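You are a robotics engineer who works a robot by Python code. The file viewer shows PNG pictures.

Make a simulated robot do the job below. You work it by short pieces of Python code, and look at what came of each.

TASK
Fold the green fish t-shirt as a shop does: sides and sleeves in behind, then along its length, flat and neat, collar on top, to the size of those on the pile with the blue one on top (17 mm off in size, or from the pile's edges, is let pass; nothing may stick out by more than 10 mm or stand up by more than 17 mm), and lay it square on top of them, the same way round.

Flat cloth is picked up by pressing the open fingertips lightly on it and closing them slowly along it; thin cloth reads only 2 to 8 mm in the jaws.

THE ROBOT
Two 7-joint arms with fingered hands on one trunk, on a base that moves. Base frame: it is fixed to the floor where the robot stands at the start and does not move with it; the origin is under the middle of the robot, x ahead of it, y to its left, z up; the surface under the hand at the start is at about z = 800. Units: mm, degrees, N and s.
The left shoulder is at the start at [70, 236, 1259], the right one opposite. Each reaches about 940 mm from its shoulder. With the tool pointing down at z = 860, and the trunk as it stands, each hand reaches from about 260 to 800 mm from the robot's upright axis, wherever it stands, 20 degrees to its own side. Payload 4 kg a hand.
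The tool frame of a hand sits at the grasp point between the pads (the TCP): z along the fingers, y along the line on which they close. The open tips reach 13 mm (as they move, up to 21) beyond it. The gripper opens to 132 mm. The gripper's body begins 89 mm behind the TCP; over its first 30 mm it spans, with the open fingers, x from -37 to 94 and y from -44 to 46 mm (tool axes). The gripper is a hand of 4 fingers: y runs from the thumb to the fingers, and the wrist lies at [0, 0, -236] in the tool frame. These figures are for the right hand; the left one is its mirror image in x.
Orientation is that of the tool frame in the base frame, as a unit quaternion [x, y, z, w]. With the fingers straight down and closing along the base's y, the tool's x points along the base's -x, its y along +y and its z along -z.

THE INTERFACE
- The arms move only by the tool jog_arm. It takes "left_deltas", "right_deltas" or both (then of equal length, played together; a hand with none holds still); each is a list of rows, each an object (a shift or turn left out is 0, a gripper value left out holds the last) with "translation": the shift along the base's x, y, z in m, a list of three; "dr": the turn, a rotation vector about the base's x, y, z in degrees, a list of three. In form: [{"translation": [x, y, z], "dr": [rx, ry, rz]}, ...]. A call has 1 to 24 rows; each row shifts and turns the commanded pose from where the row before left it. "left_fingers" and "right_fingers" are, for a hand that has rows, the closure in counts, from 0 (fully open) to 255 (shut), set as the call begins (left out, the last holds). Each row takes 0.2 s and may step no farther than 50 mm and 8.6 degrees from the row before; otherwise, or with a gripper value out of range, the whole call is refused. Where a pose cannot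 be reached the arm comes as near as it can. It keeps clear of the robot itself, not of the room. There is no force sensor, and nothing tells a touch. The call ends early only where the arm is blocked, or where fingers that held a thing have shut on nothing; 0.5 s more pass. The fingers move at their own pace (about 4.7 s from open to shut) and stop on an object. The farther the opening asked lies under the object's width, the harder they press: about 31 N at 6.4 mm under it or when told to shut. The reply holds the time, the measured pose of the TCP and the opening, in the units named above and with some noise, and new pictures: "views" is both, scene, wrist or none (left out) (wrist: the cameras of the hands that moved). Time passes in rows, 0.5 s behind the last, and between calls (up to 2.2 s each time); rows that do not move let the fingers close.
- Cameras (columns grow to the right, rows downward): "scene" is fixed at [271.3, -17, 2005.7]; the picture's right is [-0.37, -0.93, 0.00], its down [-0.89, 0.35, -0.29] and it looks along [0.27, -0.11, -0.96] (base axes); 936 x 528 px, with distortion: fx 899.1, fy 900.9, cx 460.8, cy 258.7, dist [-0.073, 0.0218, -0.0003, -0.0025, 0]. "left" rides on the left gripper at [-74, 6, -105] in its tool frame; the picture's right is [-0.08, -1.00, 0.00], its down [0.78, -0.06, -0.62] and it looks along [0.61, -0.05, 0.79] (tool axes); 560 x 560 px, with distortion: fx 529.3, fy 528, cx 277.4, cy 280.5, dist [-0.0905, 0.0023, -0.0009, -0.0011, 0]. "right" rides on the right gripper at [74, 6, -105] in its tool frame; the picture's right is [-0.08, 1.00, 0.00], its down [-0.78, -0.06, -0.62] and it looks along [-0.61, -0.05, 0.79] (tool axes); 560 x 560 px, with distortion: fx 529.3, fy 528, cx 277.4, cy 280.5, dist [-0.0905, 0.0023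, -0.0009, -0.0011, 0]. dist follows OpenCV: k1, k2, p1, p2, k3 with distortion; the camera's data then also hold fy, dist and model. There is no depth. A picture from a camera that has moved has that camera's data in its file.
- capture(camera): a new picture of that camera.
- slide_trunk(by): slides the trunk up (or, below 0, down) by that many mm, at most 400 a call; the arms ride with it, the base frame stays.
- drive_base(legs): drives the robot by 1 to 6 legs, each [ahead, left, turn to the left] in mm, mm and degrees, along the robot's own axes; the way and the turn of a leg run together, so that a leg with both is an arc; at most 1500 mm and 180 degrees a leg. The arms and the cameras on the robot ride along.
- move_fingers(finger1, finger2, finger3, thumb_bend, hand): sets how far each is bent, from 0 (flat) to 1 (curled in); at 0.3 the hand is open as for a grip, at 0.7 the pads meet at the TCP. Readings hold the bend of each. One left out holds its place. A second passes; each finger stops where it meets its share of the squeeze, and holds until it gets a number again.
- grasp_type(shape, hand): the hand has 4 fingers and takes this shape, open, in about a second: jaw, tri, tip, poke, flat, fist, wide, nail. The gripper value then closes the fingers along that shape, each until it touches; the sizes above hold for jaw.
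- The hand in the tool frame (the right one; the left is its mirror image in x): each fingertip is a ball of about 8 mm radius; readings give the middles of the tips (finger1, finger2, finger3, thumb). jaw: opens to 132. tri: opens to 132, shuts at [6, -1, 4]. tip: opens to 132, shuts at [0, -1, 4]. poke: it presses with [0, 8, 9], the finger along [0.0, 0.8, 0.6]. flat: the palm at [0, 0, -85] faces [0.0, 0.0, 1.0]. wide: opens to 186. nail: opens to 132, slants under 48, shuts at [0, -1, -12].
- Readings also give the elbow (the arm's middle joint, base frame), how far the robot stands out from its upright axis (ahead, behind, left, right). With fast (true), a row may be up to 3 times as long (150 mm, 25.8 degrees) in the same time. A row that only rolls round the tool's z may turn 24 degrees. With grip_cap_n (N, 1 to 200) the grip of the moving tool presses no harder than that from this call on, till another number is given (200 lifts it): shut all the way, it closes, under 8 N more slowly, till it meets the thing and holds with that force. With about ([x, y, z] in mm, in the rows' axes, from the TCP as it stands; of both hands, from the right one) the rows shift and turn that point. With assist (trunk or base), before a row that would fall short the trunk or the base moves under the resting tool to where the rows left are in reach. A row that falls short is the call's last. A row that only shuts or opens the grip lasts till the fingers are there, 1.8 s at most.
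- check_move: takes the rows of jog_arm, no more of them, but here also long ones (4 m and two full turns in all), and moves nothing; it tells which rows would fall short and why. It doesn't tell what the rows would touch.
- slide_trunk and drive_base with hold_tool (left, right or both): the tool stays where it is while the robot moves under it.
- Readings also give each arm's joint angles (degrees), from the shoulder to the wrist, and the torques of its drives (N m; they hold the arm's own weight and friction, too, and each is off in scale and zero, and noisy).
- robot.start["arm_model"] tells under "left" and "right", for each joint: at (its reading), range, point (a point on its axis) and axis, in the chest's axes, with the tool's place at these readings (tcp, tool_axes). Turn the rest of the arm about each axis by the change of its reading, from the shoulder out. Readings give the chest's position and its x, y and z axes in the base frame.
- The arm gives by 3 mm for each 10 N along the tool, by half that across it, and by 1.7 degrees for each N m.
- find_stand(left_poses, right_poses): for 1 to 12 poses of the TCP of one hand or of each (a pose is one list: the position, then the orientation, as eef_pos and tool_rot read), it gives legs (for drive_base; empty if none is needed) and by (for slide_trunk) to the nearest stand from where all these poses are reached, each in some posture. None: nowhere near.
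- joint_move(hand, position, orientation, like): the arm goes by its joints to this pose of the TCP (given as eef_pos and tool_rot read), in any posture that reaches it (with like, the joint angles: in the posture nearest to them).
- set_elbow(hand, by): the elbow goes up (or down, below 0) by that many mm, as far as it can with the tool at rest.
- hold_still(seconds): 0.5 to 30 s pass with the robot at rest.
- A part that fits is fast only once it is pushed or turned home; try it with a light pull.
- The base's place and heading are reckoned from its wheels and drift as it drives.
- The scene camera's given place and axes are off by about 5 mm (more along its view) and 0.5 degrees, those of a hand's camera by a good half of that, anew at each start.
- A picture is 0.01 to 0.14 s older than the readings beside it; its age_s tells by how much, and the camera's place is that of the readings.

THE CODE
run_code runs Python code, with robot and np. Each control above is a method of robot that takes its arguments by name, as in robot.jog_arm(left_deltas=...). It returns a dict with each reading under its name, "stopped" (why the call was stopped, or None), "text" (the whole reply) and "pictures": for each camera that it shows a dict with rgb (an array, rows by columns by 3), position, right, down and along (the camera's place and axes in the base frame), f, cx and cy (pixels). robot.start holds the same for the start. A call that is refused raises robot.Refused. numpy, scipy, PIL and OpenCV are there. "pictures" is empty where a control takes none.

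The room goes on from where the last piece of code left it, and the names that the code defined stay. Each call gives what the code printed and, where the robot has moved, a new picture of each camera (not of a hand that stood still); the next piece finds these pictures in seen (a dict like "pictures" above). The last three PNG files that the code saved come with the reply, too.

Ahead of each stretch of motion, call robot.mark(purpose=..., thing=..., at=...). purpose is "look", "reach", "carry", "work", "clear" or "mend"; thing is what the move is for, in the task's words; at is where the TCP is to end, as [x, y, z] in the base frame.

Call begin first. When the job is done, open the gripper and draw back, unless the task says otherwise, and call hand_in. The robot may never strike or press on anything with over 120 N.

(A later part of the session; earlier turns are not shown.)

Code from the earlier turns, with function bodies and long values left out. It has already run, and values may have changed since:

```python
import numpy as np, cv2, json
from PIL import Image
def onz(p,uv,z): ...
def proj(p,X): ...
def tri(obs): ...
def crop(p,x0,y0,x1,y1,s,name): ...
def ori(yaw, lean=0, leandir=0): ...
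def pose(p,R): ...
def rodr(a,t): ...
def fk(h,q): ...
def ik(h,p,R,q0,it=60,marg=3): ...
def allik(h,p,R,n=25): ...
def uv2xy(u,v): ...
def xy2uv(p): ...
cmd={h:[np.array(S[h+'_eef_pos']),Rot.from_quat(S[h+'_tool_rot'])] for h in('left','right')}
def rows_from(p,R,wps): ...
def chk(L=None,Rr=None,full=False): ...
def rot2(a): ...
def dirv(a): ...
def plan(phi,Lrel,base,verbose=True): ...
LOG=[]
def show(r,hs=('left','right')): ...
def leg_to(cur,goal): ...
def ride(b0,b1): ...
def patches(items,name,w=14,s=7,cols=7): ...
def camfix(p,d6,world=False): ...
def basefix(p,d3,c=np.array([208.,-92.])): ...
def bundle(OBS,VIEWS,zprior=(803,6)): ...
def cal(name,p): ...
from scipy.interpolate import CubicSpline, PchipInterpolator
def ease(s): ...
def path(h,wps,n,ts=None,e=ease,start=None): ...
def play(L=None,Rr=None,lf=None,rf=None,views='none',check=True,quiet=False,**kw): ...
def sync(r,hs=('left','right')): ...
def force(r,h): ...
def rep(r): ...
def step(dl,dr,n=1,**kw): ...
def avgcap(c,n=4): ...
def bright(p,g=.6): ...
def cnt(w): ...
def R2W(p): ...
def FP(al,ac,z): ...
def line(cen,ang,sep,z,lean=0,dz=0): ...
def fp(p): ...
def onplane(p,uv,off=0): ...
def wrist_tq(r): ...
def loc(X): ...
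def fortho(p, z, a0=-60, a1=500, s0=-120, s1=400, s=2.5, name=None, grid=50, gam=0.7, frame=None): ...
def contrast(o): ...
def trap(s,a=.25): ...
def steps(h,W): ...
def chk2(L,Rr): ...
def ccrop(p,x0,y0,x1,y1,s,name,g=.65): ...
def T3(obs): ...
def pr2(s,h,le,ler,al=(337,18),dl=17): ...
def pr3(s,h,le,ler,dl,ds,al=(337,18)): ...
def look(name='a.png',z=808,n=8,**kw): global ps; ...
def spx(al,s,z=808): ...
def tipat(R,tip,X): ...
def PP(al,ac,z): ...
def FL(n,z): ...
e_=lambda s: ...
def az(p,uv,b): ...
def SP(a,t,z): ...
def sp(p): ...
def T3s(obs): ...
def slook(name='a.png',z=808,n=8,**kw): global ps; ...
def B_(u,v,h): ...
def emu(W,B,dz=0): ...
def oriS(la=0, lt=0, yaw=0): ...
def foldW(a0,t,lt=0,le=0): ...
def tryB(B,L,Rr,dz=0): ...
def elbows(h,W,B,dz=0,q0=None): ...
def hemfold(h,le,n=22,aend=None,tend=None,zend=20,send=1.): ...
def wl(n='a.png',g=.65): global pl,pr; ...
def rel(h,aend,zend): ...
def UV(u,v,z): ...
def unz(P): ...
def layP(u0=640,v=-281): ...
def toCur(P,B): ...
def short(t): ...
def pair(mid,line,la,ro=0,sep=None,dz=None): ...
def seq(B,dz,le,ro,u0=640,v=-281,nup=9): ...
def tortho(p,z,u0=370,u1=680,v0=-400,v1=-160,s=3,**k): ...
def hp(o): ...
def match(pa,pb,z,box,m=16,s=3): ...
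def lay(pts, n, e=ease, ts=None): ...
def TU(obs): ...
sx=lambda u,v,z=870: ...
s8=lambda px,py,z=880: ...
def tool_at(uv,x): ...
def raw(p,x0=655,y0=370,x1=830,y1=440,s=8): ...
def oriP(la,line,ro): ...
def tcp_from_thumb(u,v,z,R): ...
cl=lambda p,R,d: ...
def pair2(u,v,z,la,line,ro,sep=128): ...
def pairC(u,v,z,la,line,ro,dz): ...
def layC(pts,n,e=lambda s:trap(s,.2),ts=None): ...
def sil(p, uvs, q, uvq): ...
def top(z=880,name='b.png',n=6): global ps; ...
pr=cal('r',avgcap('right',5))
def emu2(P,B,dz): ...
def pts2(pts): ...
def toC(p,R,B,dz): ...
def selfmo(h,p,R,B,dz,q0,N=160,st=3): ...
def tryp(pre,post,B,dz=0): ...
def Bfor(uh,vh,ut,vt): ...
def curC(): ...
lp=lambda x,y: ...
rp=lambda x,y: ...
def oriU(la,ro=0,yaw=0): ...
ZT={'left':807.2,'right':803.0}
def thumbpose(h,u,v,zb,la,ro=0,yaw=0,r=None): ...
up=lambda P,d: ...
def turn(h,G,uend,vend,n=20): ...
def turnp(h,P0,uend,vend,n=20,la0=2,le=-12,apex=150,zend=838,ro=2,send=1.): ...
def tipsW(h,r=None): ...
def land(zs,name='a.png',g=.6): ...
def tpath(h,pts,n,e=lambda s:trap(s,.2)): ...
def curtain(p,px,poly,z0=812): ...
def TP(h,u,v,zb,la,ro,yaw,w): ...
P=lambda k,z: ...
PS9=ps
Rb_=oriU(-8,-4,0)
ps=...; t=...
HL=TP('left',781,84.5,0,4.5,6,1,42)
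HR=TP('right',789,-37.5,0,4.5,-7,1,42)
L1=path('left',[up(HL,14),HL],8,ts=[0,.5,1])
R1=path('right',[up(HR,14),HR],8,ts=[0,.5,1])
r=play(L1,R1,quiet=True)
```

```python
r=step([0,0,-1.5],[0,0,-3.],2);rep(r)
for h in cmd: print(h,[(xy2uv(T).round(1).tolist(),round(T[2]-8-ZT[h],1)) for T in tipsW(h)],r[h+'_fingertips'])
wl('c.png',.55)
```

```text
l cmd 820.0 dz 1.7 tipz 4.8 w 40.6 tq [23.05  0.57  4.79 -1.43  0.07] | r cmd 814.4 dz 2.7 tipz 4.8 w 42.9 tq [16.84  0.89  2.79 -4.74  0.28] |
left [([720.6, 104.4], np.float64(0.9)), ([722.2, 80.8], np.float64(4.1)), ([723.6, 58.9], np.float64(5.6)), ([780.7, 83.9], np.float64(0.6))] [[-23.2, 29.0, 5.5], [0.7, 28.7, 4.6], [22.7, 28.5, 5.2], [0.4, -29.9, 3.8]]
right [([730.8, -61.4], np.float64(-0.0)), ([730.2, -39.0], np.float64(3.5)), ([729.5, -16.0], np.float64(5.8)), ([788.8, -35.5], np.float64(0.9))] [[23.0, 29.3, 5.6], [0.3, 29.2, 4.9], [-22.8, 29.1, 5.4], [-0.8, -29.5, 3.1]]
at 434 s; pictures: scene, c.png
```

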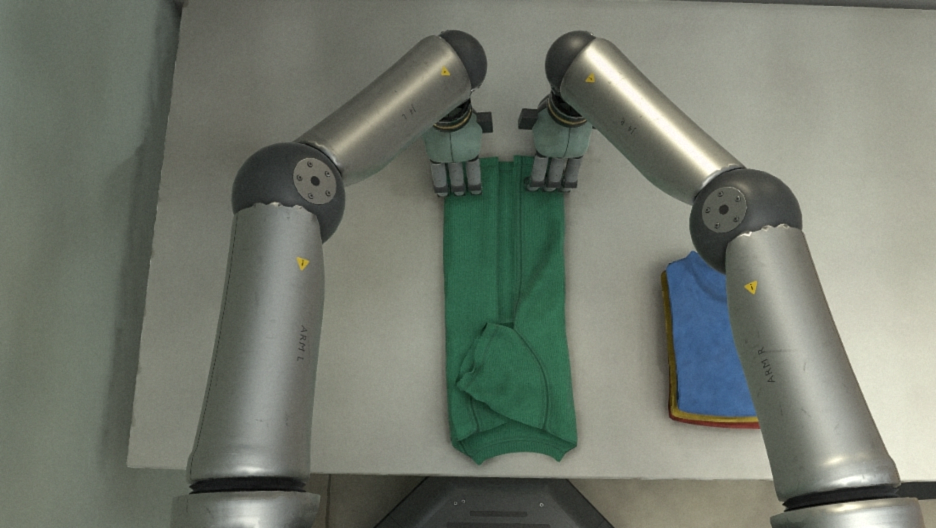

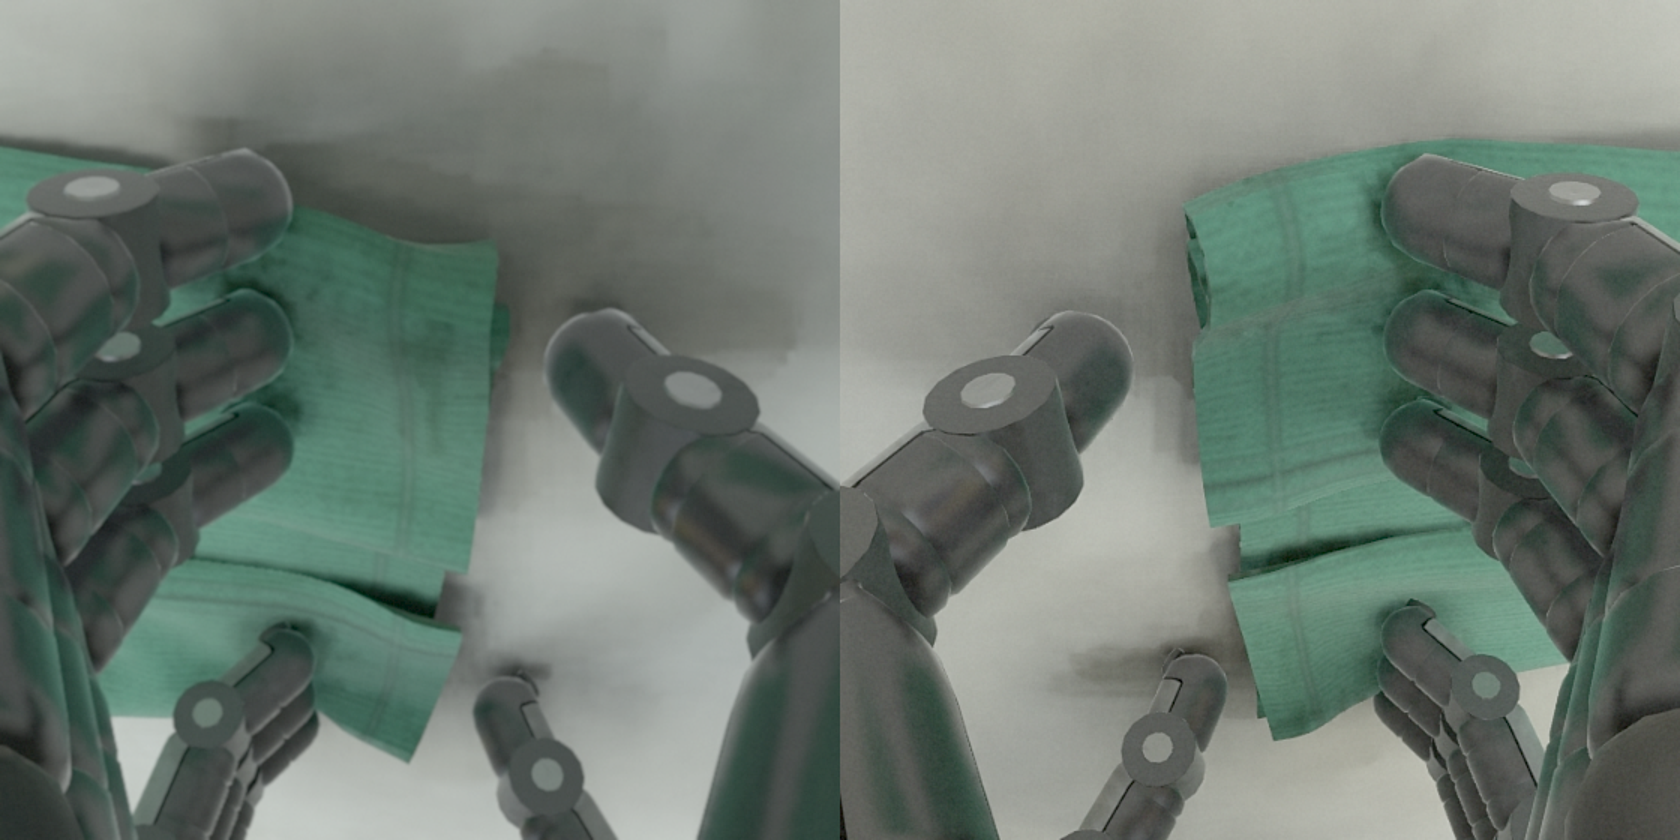

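```python
import inspect
wl('a.png')
ps=cal('s',avgcap('scene',5))
o=contrast(tortho(ps,808,u0=310,u1=860,v0=-180,v1=220,s=2))
Image.fromarray(o).save('b.png')
for h in cmd:
    T=tipsW(h);print(h,[ (xy2uv(t).round(1),round(t[2]-8-ZT[h],1)) for t in T])
for r in LOG[-4:]: rep(r)
```

```text
left [(array([720.6, 104.4]), np.float64(0.9)), (array([722.2,  80.8]), np.float64(4.1)), (array([723.6,  58.9]), np.float64(5.6)), (array([780.7,  83.9]), np.float64(0.6))]
right [(array([730.8, -61.4]), np.float64(-0.0)), (array([730.2, -39. ]), np.float64(3.5)), (array([729.5, -16. ]), np.float64(5.8)), (array([788.8, -35.5]), np.float64(0.9))]
 l cmd 820.0 dz 59.1 tipz 4.5 w 40.6 tq [24.5   0.59  7.46 -1.86  0.27] | r cmd 814.4 dz 66.1 tipz 4.6 w 39.8 tq [12.76  1.54  6.94 -0.86  0.35] |
 l cmd 820.0 dz 42.9 tipz 4.5 w 42.1 tq [26.    1.11  6.   -2.42  0.13] | r cmd 814.4 dz 44.1 tipz 4.8 w 41.8 tq [21.86  1.97  5.77 -5.36  0.41] |
 l cmd 820.0 dz 1.5 tipz 4.5 w 42.1 tq [25.31  0.12  5.15 -2.42  0.06] | r cmd 814.4 dz 3.3 tipz 4.8 w 41.9 tq [20.04  0.58  4.38 -4.99  0.38] |
 l cmd 820.0 dz 1.7 tipz 4.8 w 40.6 tq [23.05  0.57  4.79 -1.43  0.07] | r cmd 814.4 dz 2.7 tipz 4.8 w 42.9 tq [16.84  0.89  2.79 -4.74  0.28] |
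at 434 s; pictures: a.png, b.png
```

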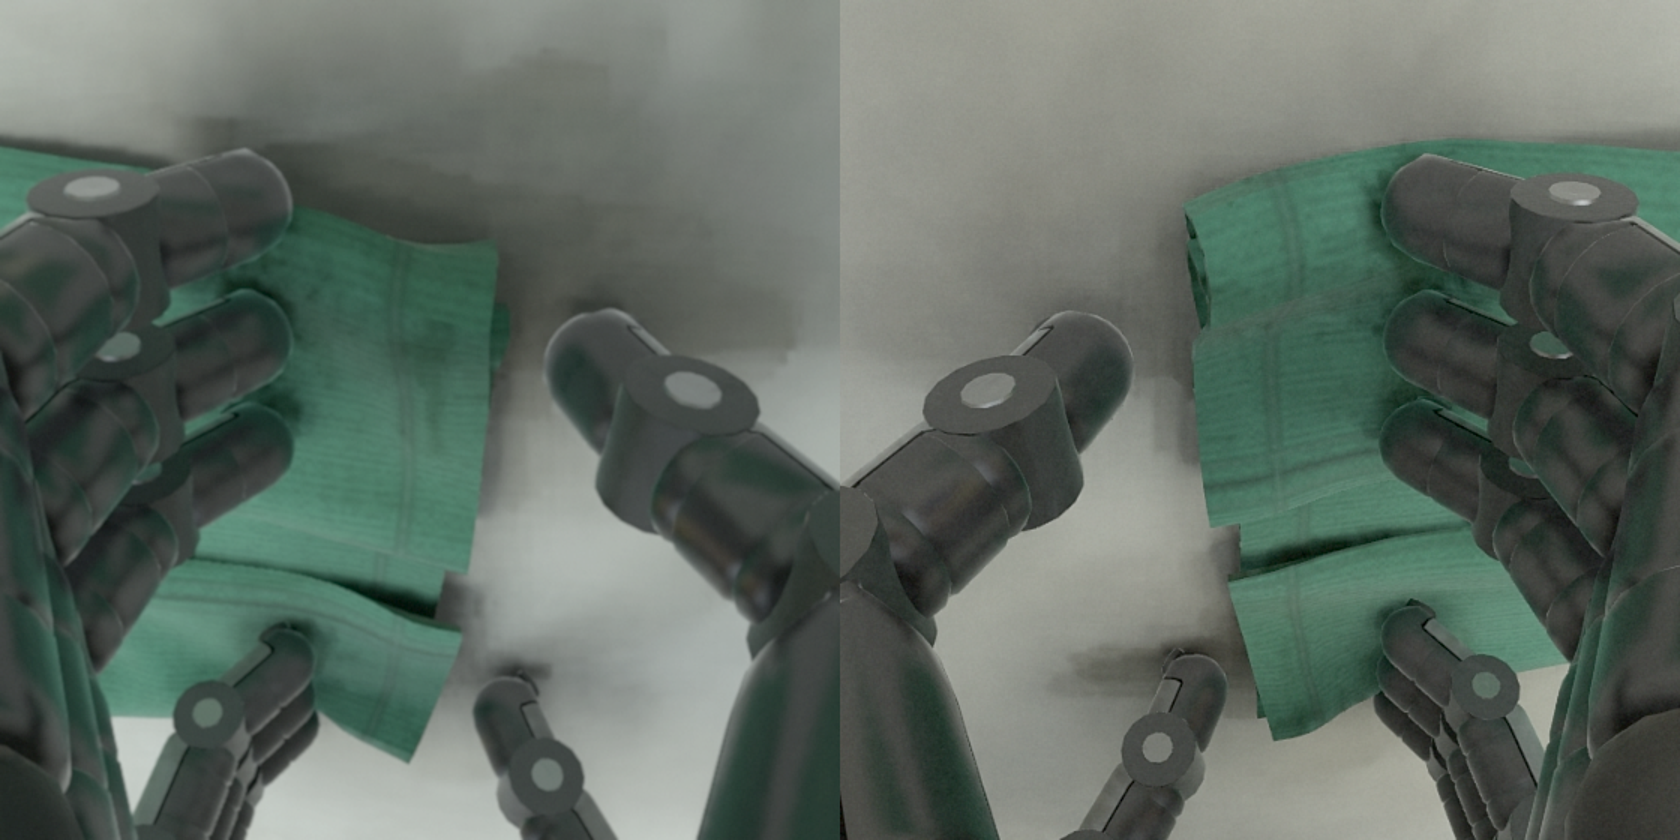

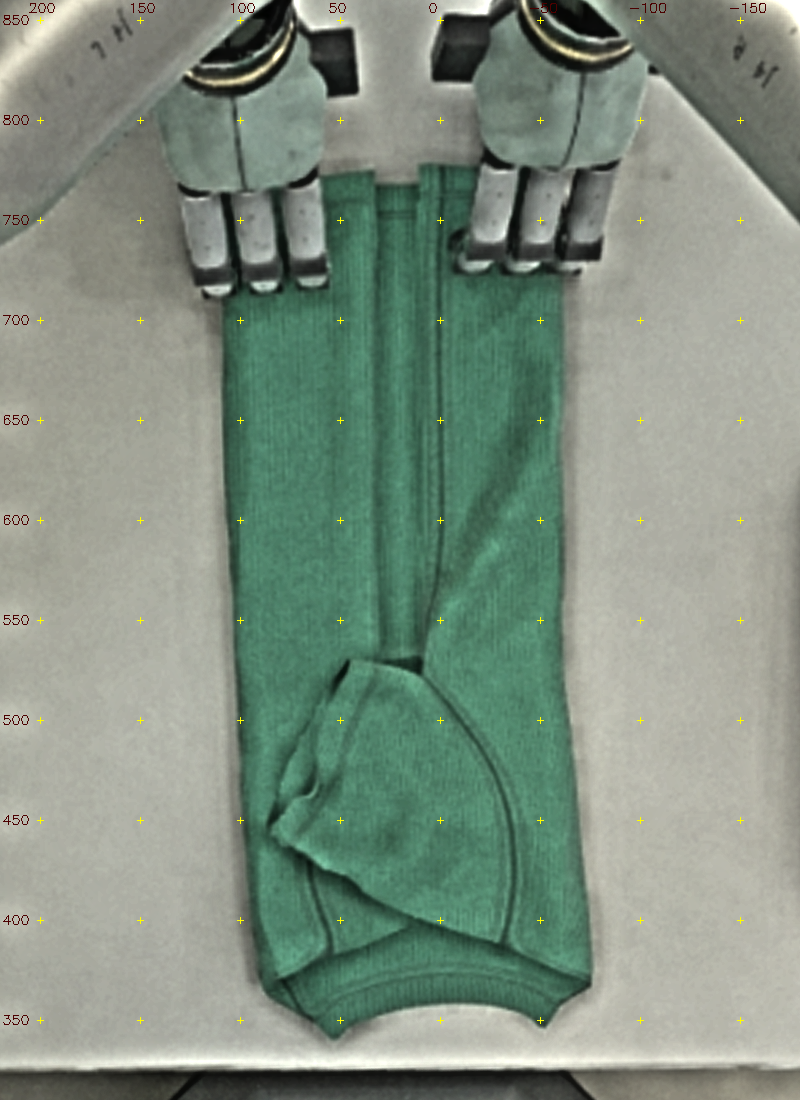

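```python
robot.mark(purpose='work',thing='green fish t-shirt',at=[float(x) for x in cmd['left'][0]])
W={}
for h,dz,sg in(('left',.6,1),('right',1.0,-1)):
    p,R=cmd[h]
    R1=oriU(5.5,sg*(6 if h=='left' else 6.5),1)
    W[h]=[(p+np.array([0,0,dz])*min(1,(i+1)/2),R1) for i in range(9)]
    print(h,np.degrees((R1*R.inv()).as_rotvec()).round(1))
r=play(W['left'],W['right'],lf=255,rf=255,check=False,grip_cap_n=12)
rep(r)
wl('a.png')
ps=cal('s',avgcap('scene',5))
o=contrast(tortho(ps,808,u0=310,u1=860,v0=-180,v1=220,s=2))
Image.fromarray(o).save('b.png')
```

```text
left [ 0.4  0.9 -0. ]
right [-0.1  1.1  0. ]
t 436.0 stopped None base [102.6, -40.5, -22.7] chest [109.2, -41.1, 1287.6]
  left [724.2, -210.6, 821.5] dcmd [-1.6 -1.   0.9] [ 0.1  0.2 -0.3] w 0.0 q [87.9, 2.3, -129.0, 47.8, -55.9, 31.1, -33.4] elbow uv [531. 226.] 1254.9
  right [686.1, -325.5, 817.6] dcmd [-0.1  0.8  2.2] [-0.3  0.1  0.3] w 0.3 q [84.4, -7.4, -133.5, 33.9, -56.1, 38.8, -39.0] elbow uv [ 520. -166.] 1233.0
 l cmd 820.6 dz 0.9 tipz 4.5 w 0.0 tq [23.63  0.45  3.81 -2.93  0.2 ] | r cmd 815.4 dz 2.2 tipz 5.4 w 0.3 tq [17.69  1.09  3.   -5.59  0.69] |
at 437 s; pictures: scene, right, left, a.png, b.png
```

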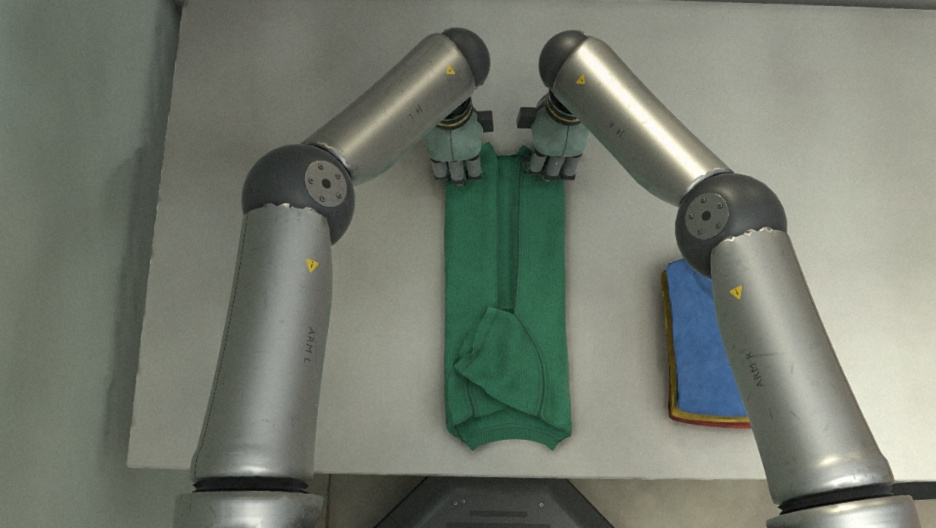

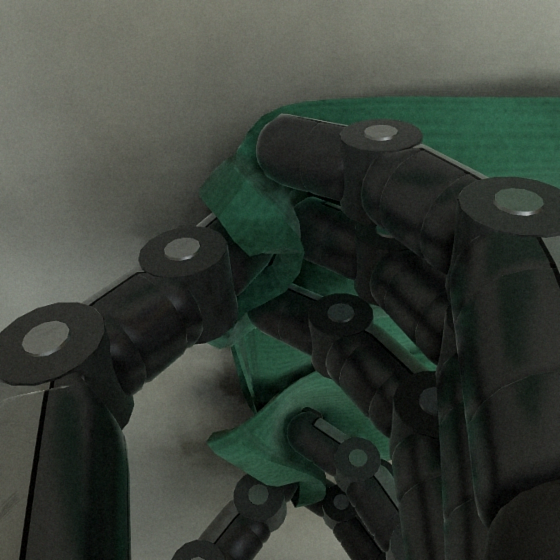

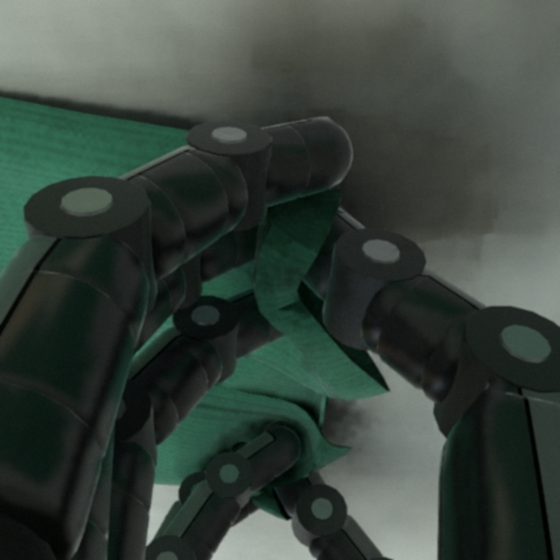

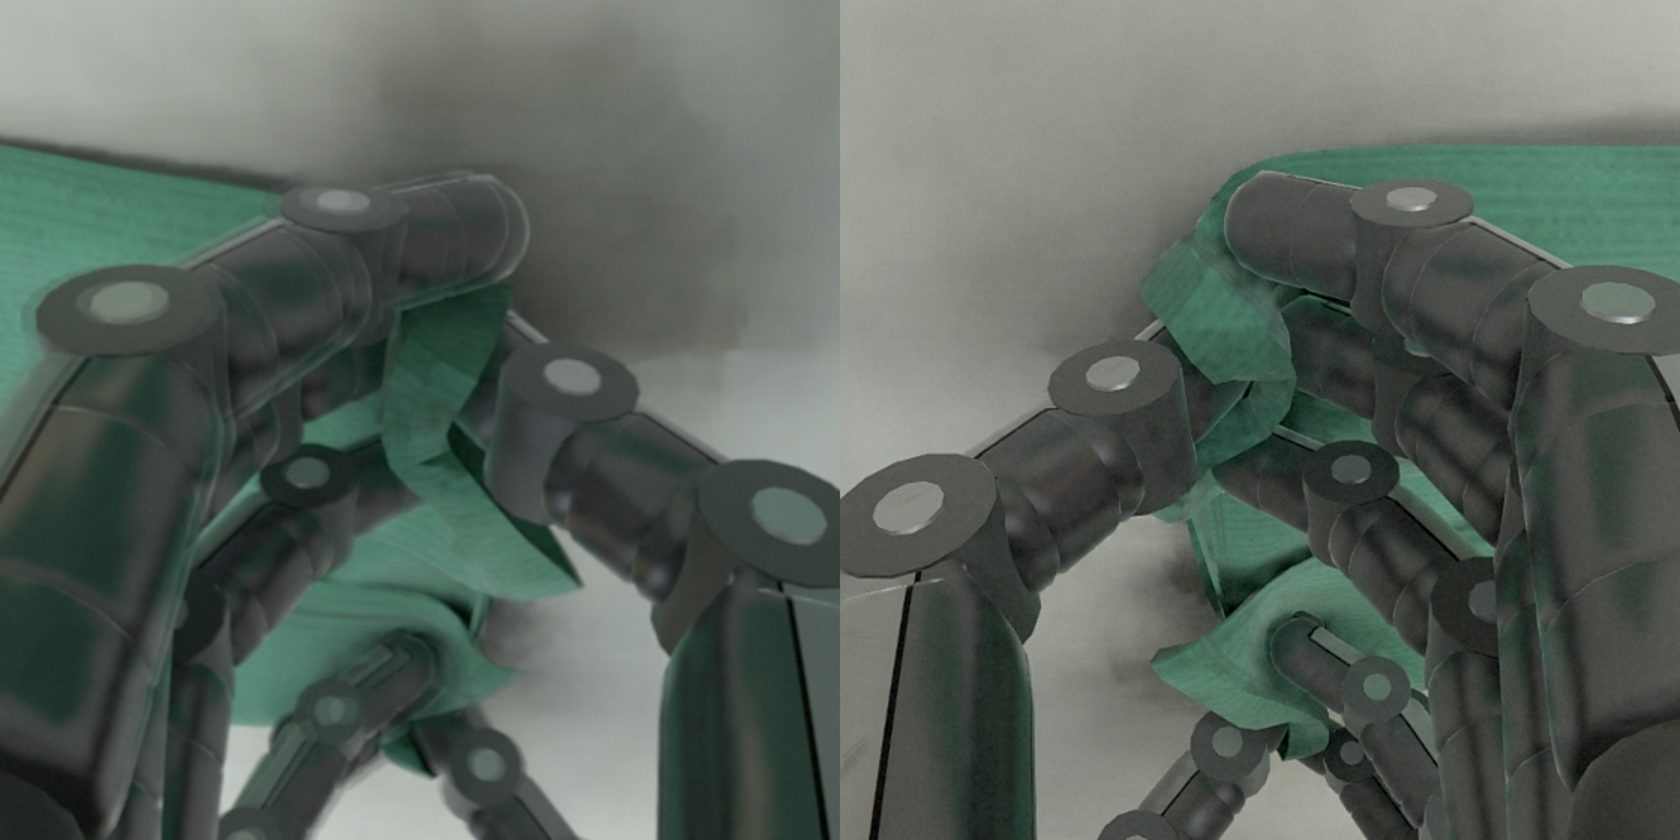

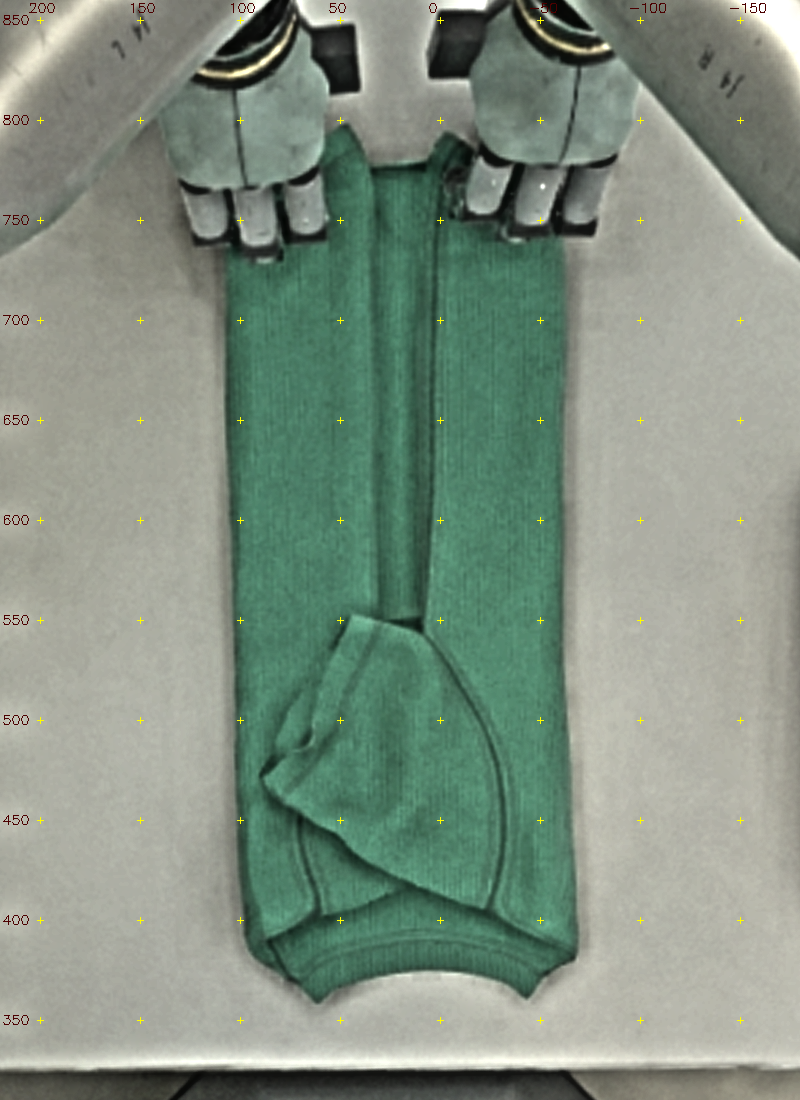

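```python
def foldp(h,P0,uend,vend,s,la0=5.5,le=-10,apex=156,zend=838,ro=6,y0=1,y1=1.5):
    u0,v0=xy2uv(P0[0]);z0=P0[0][2];sg=1 if h=='left' else -1
    f=PchipInterpolator([0,.012,.1,.42,.5,.58,1],[z0,z0+8,z0+36,z0+apex-13,z0+apex,z0+apex-9,zend])
    return [(UV(u0+(uend-u0)*x,v0+(vend-v0)*x,float(f(x))),oriU(la0+(le-la0)*ease(x),sg*ro,y0+(y1-y0)*x)) for x in s]
PF={h:[cmd[h][0].copy(),cmd[h][1]] for h in cmd}
print({h:xy2uv(cmd[h][0]).round(1) for h in cmd})
END={'left':(439,79,842,6),'right':(437.5,-45.5,838,6.5)}
def FP(h,s): return foldp(h,PF[h],END[h][0],END[h][1],s,zend=END[h][2],ro=END[h][3])
s1=np.array([.012,.04,.08,.13,.175,.2])
L=FP('left',s1);Rr=FP('right',s1)
print(steps('left',L),steps('right',Rr))
sall=np.linspace(.05,1,20)
print(short(chk2(FP('left',sall),FP('right',sall))))
robot.mark(purpose='work',thing='green fish t-shirt',at=[float(x) for x in FP('left',[1.])[0][0]])
r=play(L,Rr)
wl('a.png')
ps=cal('s',avgcap('scene',5))
o=contrast(tortho(ps,808,u0=310,u1=860,v0=-180,v1=220,s=2))
Image.fromarray(o).save('b.png')
```

```text
{'left': array([750.8,  84.1]), 'right': array([758.8, -38.8])}
(22, np.float64(0.5)) (23, np.float64(0.5))
every row is in reach
t 438.6 stopped None base [102.6, -40.5, -22.7] chest [110.9, -41.8, 1288.2]
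  left [667.2, -187.8, 891.6] dcmd [-0.6 -1.1 -0.8] [ 0.2 -0.1 -0. ] w 0.0 q [96.7, 16.7, -117.5, 79.8, -62.0, 16.2, -22.4] elbow uv [524. 310.] 1313.0
  right [626.7, -302.3, 887.1] dcmd [ 0.4  0.6 -0.1] [-0.1  0.3  0.2] w 0.0 q [95.2, 10.4, -117.3, 73.1, -61.9, 18.8, -27.4] elbow uv [ 528. -269.] 1304.9
at 439 s; pictures: scene, right, left, a.png, b.png
```

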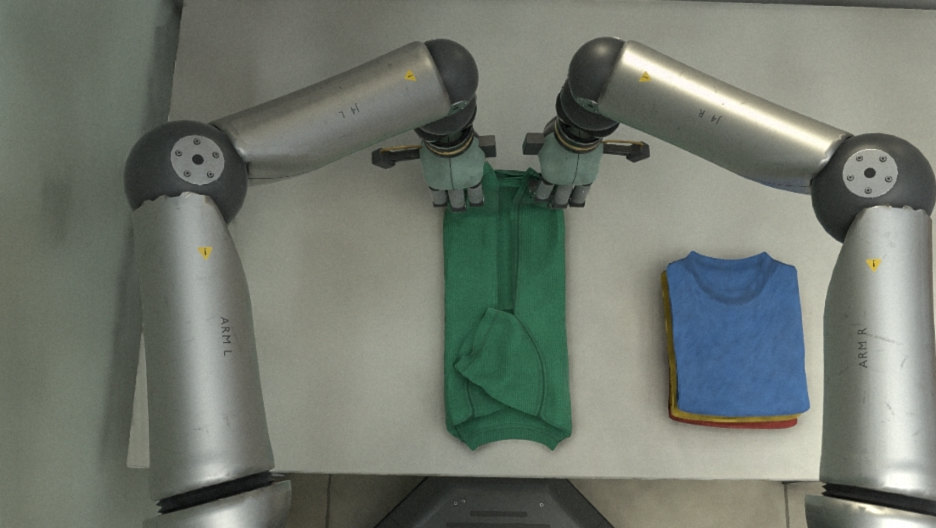

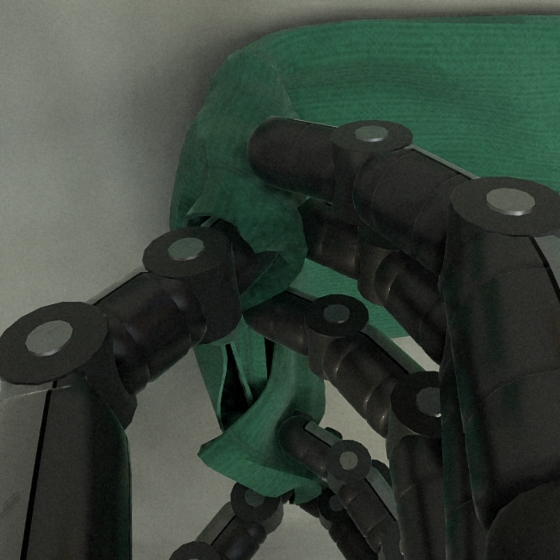

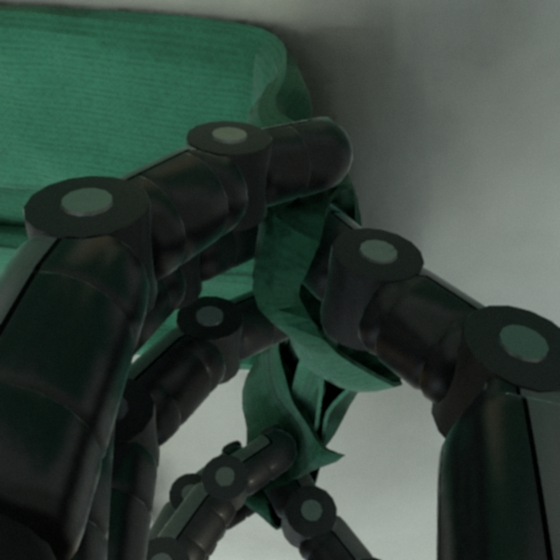

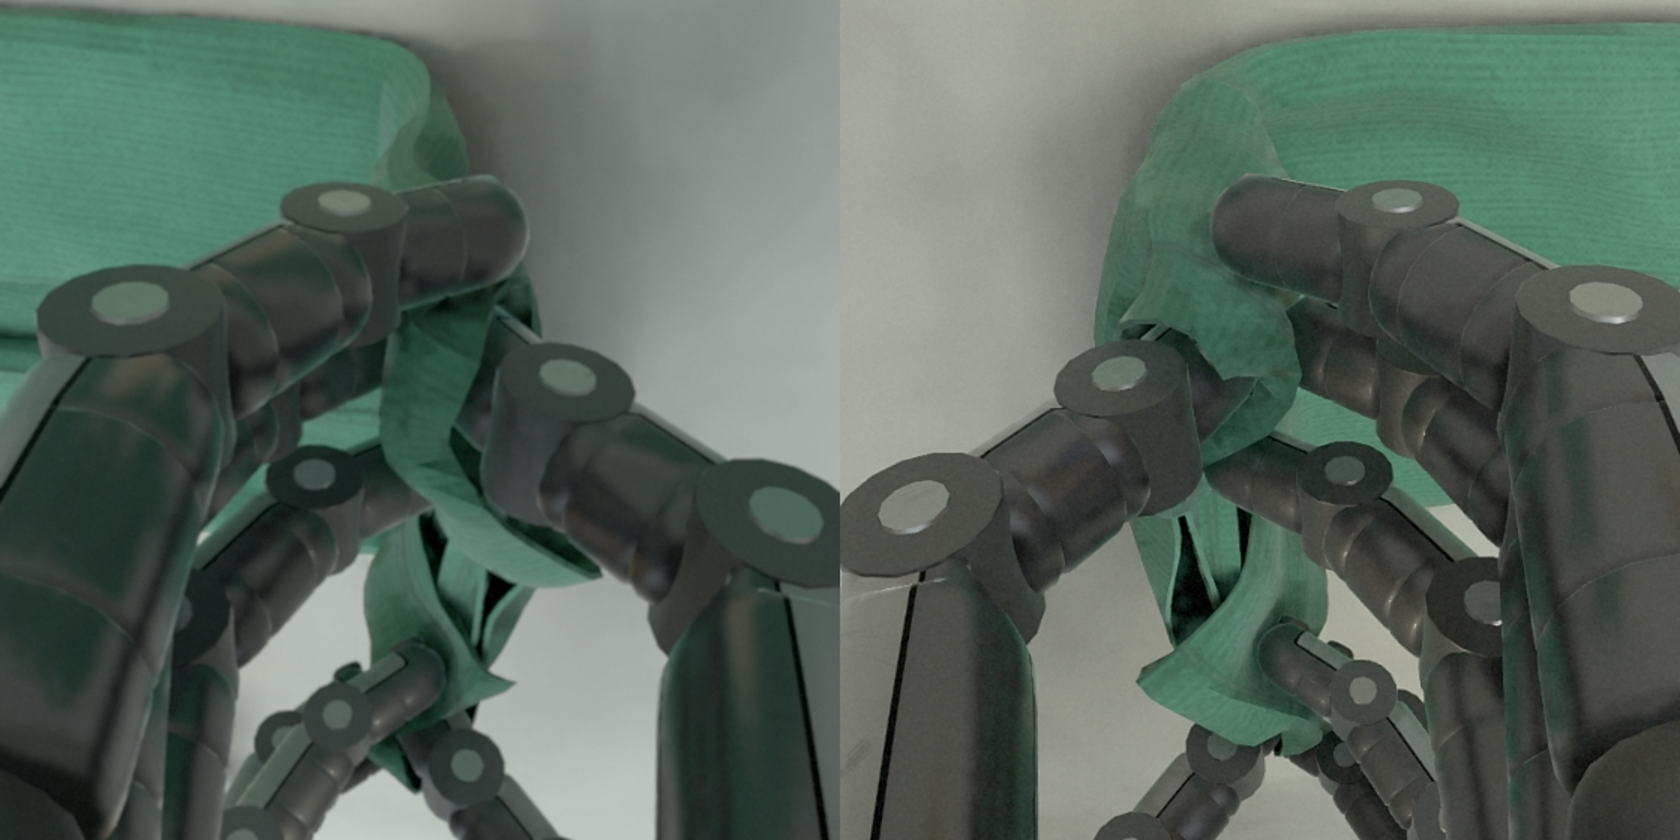

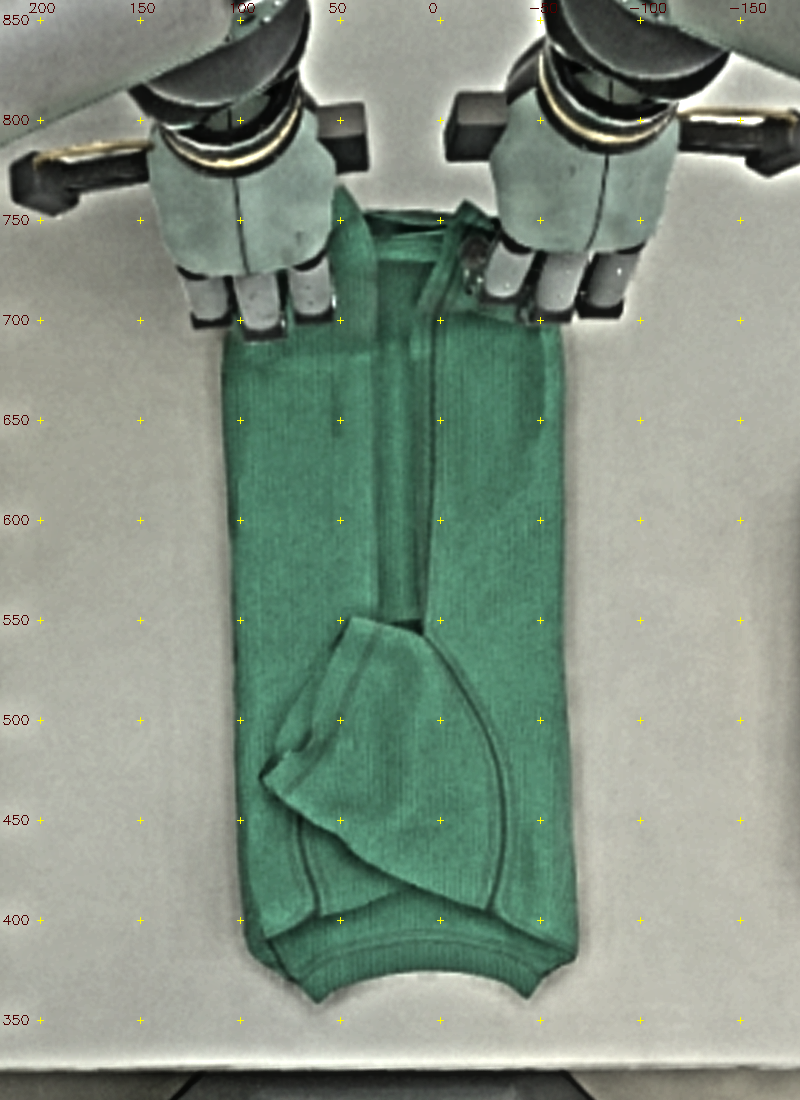

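```python
pl=cal('l',avgcap('left',8));pr=cal('r',avgcap('right',8))
a=Image.fromarray(bright(pl,.55)['rgb']).crop((200,160,440,560)).resize((720,1200),Image.BICUBIC)
b=Image.fromarray(bright(pr,.55)['rgb']).crop((140,160,380,560)).resize((720,1200),Image.BICUBIC)
Image.fromarray(np.hstack([np.array(a),np.array(b)])).save('a.png')
```

```text
at 439 s; pictures: a.png
```

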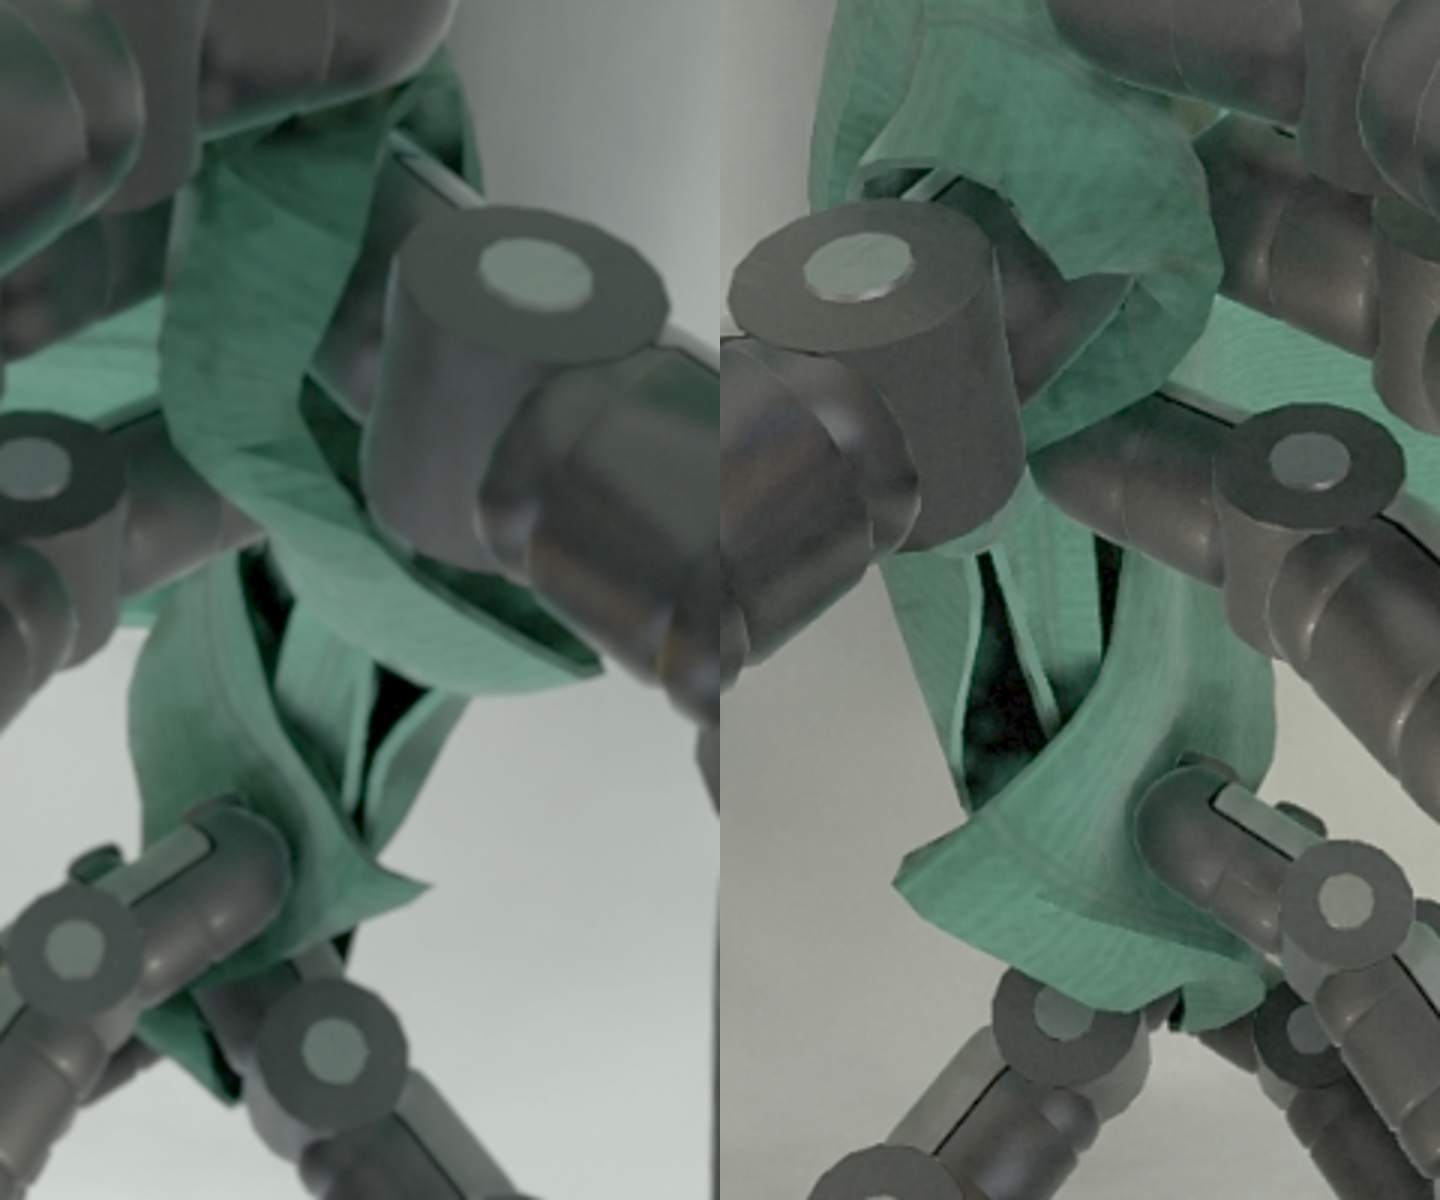

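```python
ps=cal('s',avgcap('scene',12))
o=contrast(tortho(ps,870,u0=650,u1=760,v0=-70,v1=110,s=7,grid=10))
Image.fromarray(o).save('b.png')
def rayuv(p,px,zs):
    return [(z,xy2uv(onz(p,[px],z)[0]).round(1)) for z in zs]
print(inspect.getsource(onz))
for nm,p,px in [('R front',pr,(219.3,386.7)),('R front',pr,(225,345)),('R front',pr,(222.7,426.7)),('R back',pr,(231.7,345)),('R back',pr,(251.7,401.7)),
                ('L front',pl,(200+430/3,160+695/3)),('L front',pl,(200+372/3,160+790/3)),('L back',pl,(200+368/3,160+670/3)),('L back',pl,(200+352/3,160+800/3))]:
    print(nm,px,rayuv(p,px,[895,885,875,865,855]))
for h in cmd:
    T=tipsW(h);print(h,[ (xy2uv(t).round(1),round(t[2],1)) for t in T])
```

```text
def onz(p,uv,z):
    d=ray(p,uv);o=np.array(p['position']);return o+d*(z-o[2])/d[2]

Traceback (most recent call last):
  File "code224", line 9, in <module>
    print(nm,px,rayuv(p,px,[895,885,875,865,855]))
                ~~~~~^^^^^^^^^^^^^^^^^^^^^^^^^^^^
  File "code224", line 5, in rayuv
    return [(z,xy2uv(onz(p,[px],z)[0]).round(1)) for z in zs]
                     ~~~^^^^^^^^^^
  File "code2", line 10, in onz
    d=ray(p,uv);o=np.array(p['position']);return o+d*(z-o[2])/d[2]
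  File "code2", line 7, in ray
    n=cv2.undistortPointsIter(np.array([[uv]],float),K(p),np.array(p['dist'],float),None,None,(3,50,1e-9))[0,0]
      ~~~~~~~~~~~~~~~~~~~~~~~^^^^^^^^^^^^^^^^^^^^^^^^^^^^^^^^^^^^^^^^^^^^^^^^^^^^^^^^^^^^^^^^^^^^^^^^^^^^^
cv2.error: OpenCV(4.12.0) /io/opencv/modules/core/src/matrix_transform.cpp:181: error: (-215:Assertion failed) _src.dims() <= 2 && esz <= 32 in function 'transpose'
at 439 s; pictures: b.png
```

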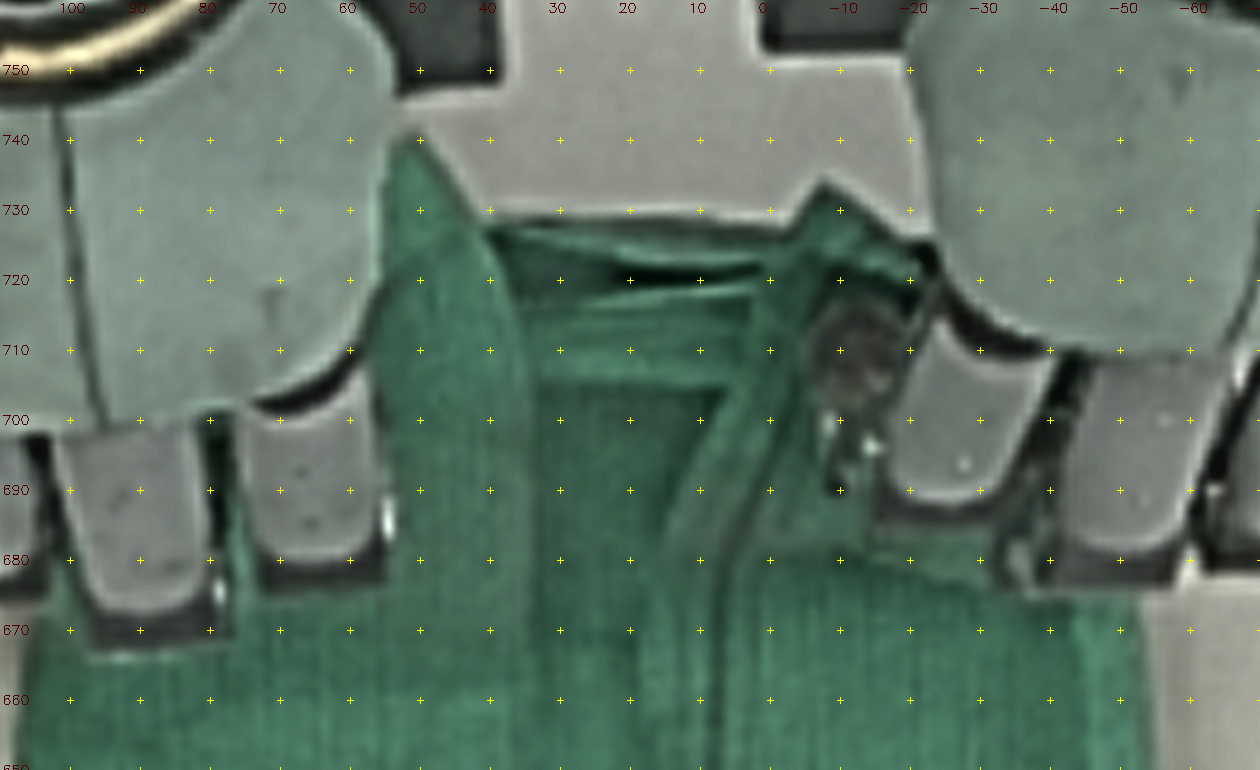

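```python
def rayuv(p,px,zs):
    return [(z,tuple(xy2uv(onz(p,px,z)).round(0))) for z in zs]
np.set_printoptions(legacy='1.25')
for nm,p,px in [('R front',pr,(219.3,386.7)),('R front',pr,(225,345)),('R front',pr,(222.7,426.7)),('R back',pr,(231.7,345)),('R back',pr,(251.7,401.7)),
                ('L front',pl,(200+430/3,160+695/3)),('L front',pl,(200+372/3,160+790/3)),('L back',pl,(200+368/3,160+670/3)),('L back',pl,(200+352/3,160+800/3))]:
    print(nm,np.round(px),rayuv(p,px,[895,885,875,865,855]))
for u,v in[(726,33),(722,12),(717,25),(719,5)]:
    px=proj(ps,UV(u,v,870)[None])[0];print('scene',u,v,rayuv(ps,px,[895,885,875,865,855]))
for h in cmd:
    T=tipsW(h);print(h,[ (xy2uv(t).round(1),round(t[2],1)) for t in T])
```

```text
R front [219. 387.] [(895, (717.0, 8.0)), (885, (719.0, 23.0)), (875, (720.0, 37.0)), (865, (722.0, 52.0)), (855, (723.0, 66.0))]
R front [225 345] [(895, (713.0, -12.0)), (885, (714.0, 1.0)), (875, (716.0, 13.0)), (865, (717.0, 26.0)), (855, (718.0, 38.0))]
R front [223. 427.] [(895, (719.0, 31.0)), (885, (720.0, 48.0)), (875, (722.0, 65.0)), (865, (724.0, 82.0)), (855, (726.0, 100.0))]
R back [232. 345.] [(895, (711.0, -11.0)), (885, (712.0, 1.0)), (875, (713.0, 14.0)), (865, (714.0, 26.0)), (855, (715.0, 38.0))]
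R back [252. 402.] [(895, (708.0, 18.0)), (885, (709.0, 33.0)), (875, (709.0, 49.0)), (865, (710.0, 64.0)), (855, (710.0, 80.0))]
L front [343. 392.] [(895, (714.0, 33.0)), (885, (717.0, 19.0)), (875, (720.0, 5.0)), (865, (723.0, -9.0)), (855, (726.0, -23.0))]
L front [324. 423.] [(895, (711.0, 14.0)), (885, (714.0, -2.0)), (875, (717.0, -18.0)), (865, (720.0, -34.0)), (855, (723.0, -50.0))]
L back [323. 383.] [(895, (707.0, 36.0)), (885, (709.0, 22.0)), (875, (712.0, 8.0)), (865, (714.0, -5.0)), (855, (716.0, -19.0))]
L back [317. 427.] [(895, (710.0, 12.0)), (885, (712.0, -5.0)), (875, (715.0, -21.0)), (865, (718.0, -37.0)), (855, (720.0, -53.0))]
scene 726 33 [(895, (716.0, 34.0)), (885, (720.0, 34.0)), (875, (724.0, 33.0)), (865, (728.0, 33.0)), (855, (732.0, 32.0))]
scene 722 12 [(895, (712.0, 14.0)), (885, (716.0, 13.0)), (875, (720.0, 12.0)), (865, (724.0, 12.0)), (855, (728.0, 11.0))]
scene 717 25 [(895, (707.0, 26.0)), (885, (711.0, 26.0)), (875, (715.0, 25.0)), (865, (719.0, 25.0)), (855, (723.0, 24.0))]
scene 719 5 [(895, (709.0, 7.0)), (885, (713.0, 6.0)), (875, (717.0, 5.0)), (865, (721.0, 5.0)), (855, (725.0, 4.0))]
left [(array([693.1, 104.8]), 887.3), (array([677.5,  80.9]), 885.9), (array([690.6,  59.8]), 890.7), (array([697.4,  81.3]), 888.2)]
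right [(array([692.4, -62.6]), 881.3), (array([684.3, -39. ]), 881.8), (array([697.9, -15.5]), 886.7), (array([701.9, -38.8]), 882.4)]
at 439 s; pictures: none, as the robot has not moved
```

```python
s2=.2+(.88-.2)*trap(np.arange(1,15)/14,.2)
L=FP('left',s2);Rr=FP('right',s2)
print(steps('left',L),steps('right',Rr))
r=play(L,Rr)
wl('a.png')
ps=cal('s',avgcap('scene',5))
o=contrast(tortho(ps,815,u0=310,u1=700,v0=-180,v1=220,s=2.5))
Image.fromarray(o).save('b.png')
```

```text
(27, 1.4) (28, 1.4)
t 442.1 stopped None base [102.7, -40.5, -22.7] chest [109.6, -41.3, 1290.0]
  left [470.0, -109.6, 890.8] dcmd [-0.6 -0.8 -0.4] [ 0.3  0.2 -0.2] w 0.0 q [95.9, 24.5, -117.0, 133.1, -64.4, -23.1, 16.1] elbow uv [512. 356.] 1309.9
  right [422.2, -222.4, 885.7] dcmd [-0.5  1.1 -0.9] [ 0.1  0.3 -0.2] w 0.0 q [94.5, 19.4, -115.6, 129.7, -64.8, -22.1, 12.8] elbow uv [ 519. -322.] 1302.9
at 442 s; pictures: scene, right, left, a.png, b.png
```

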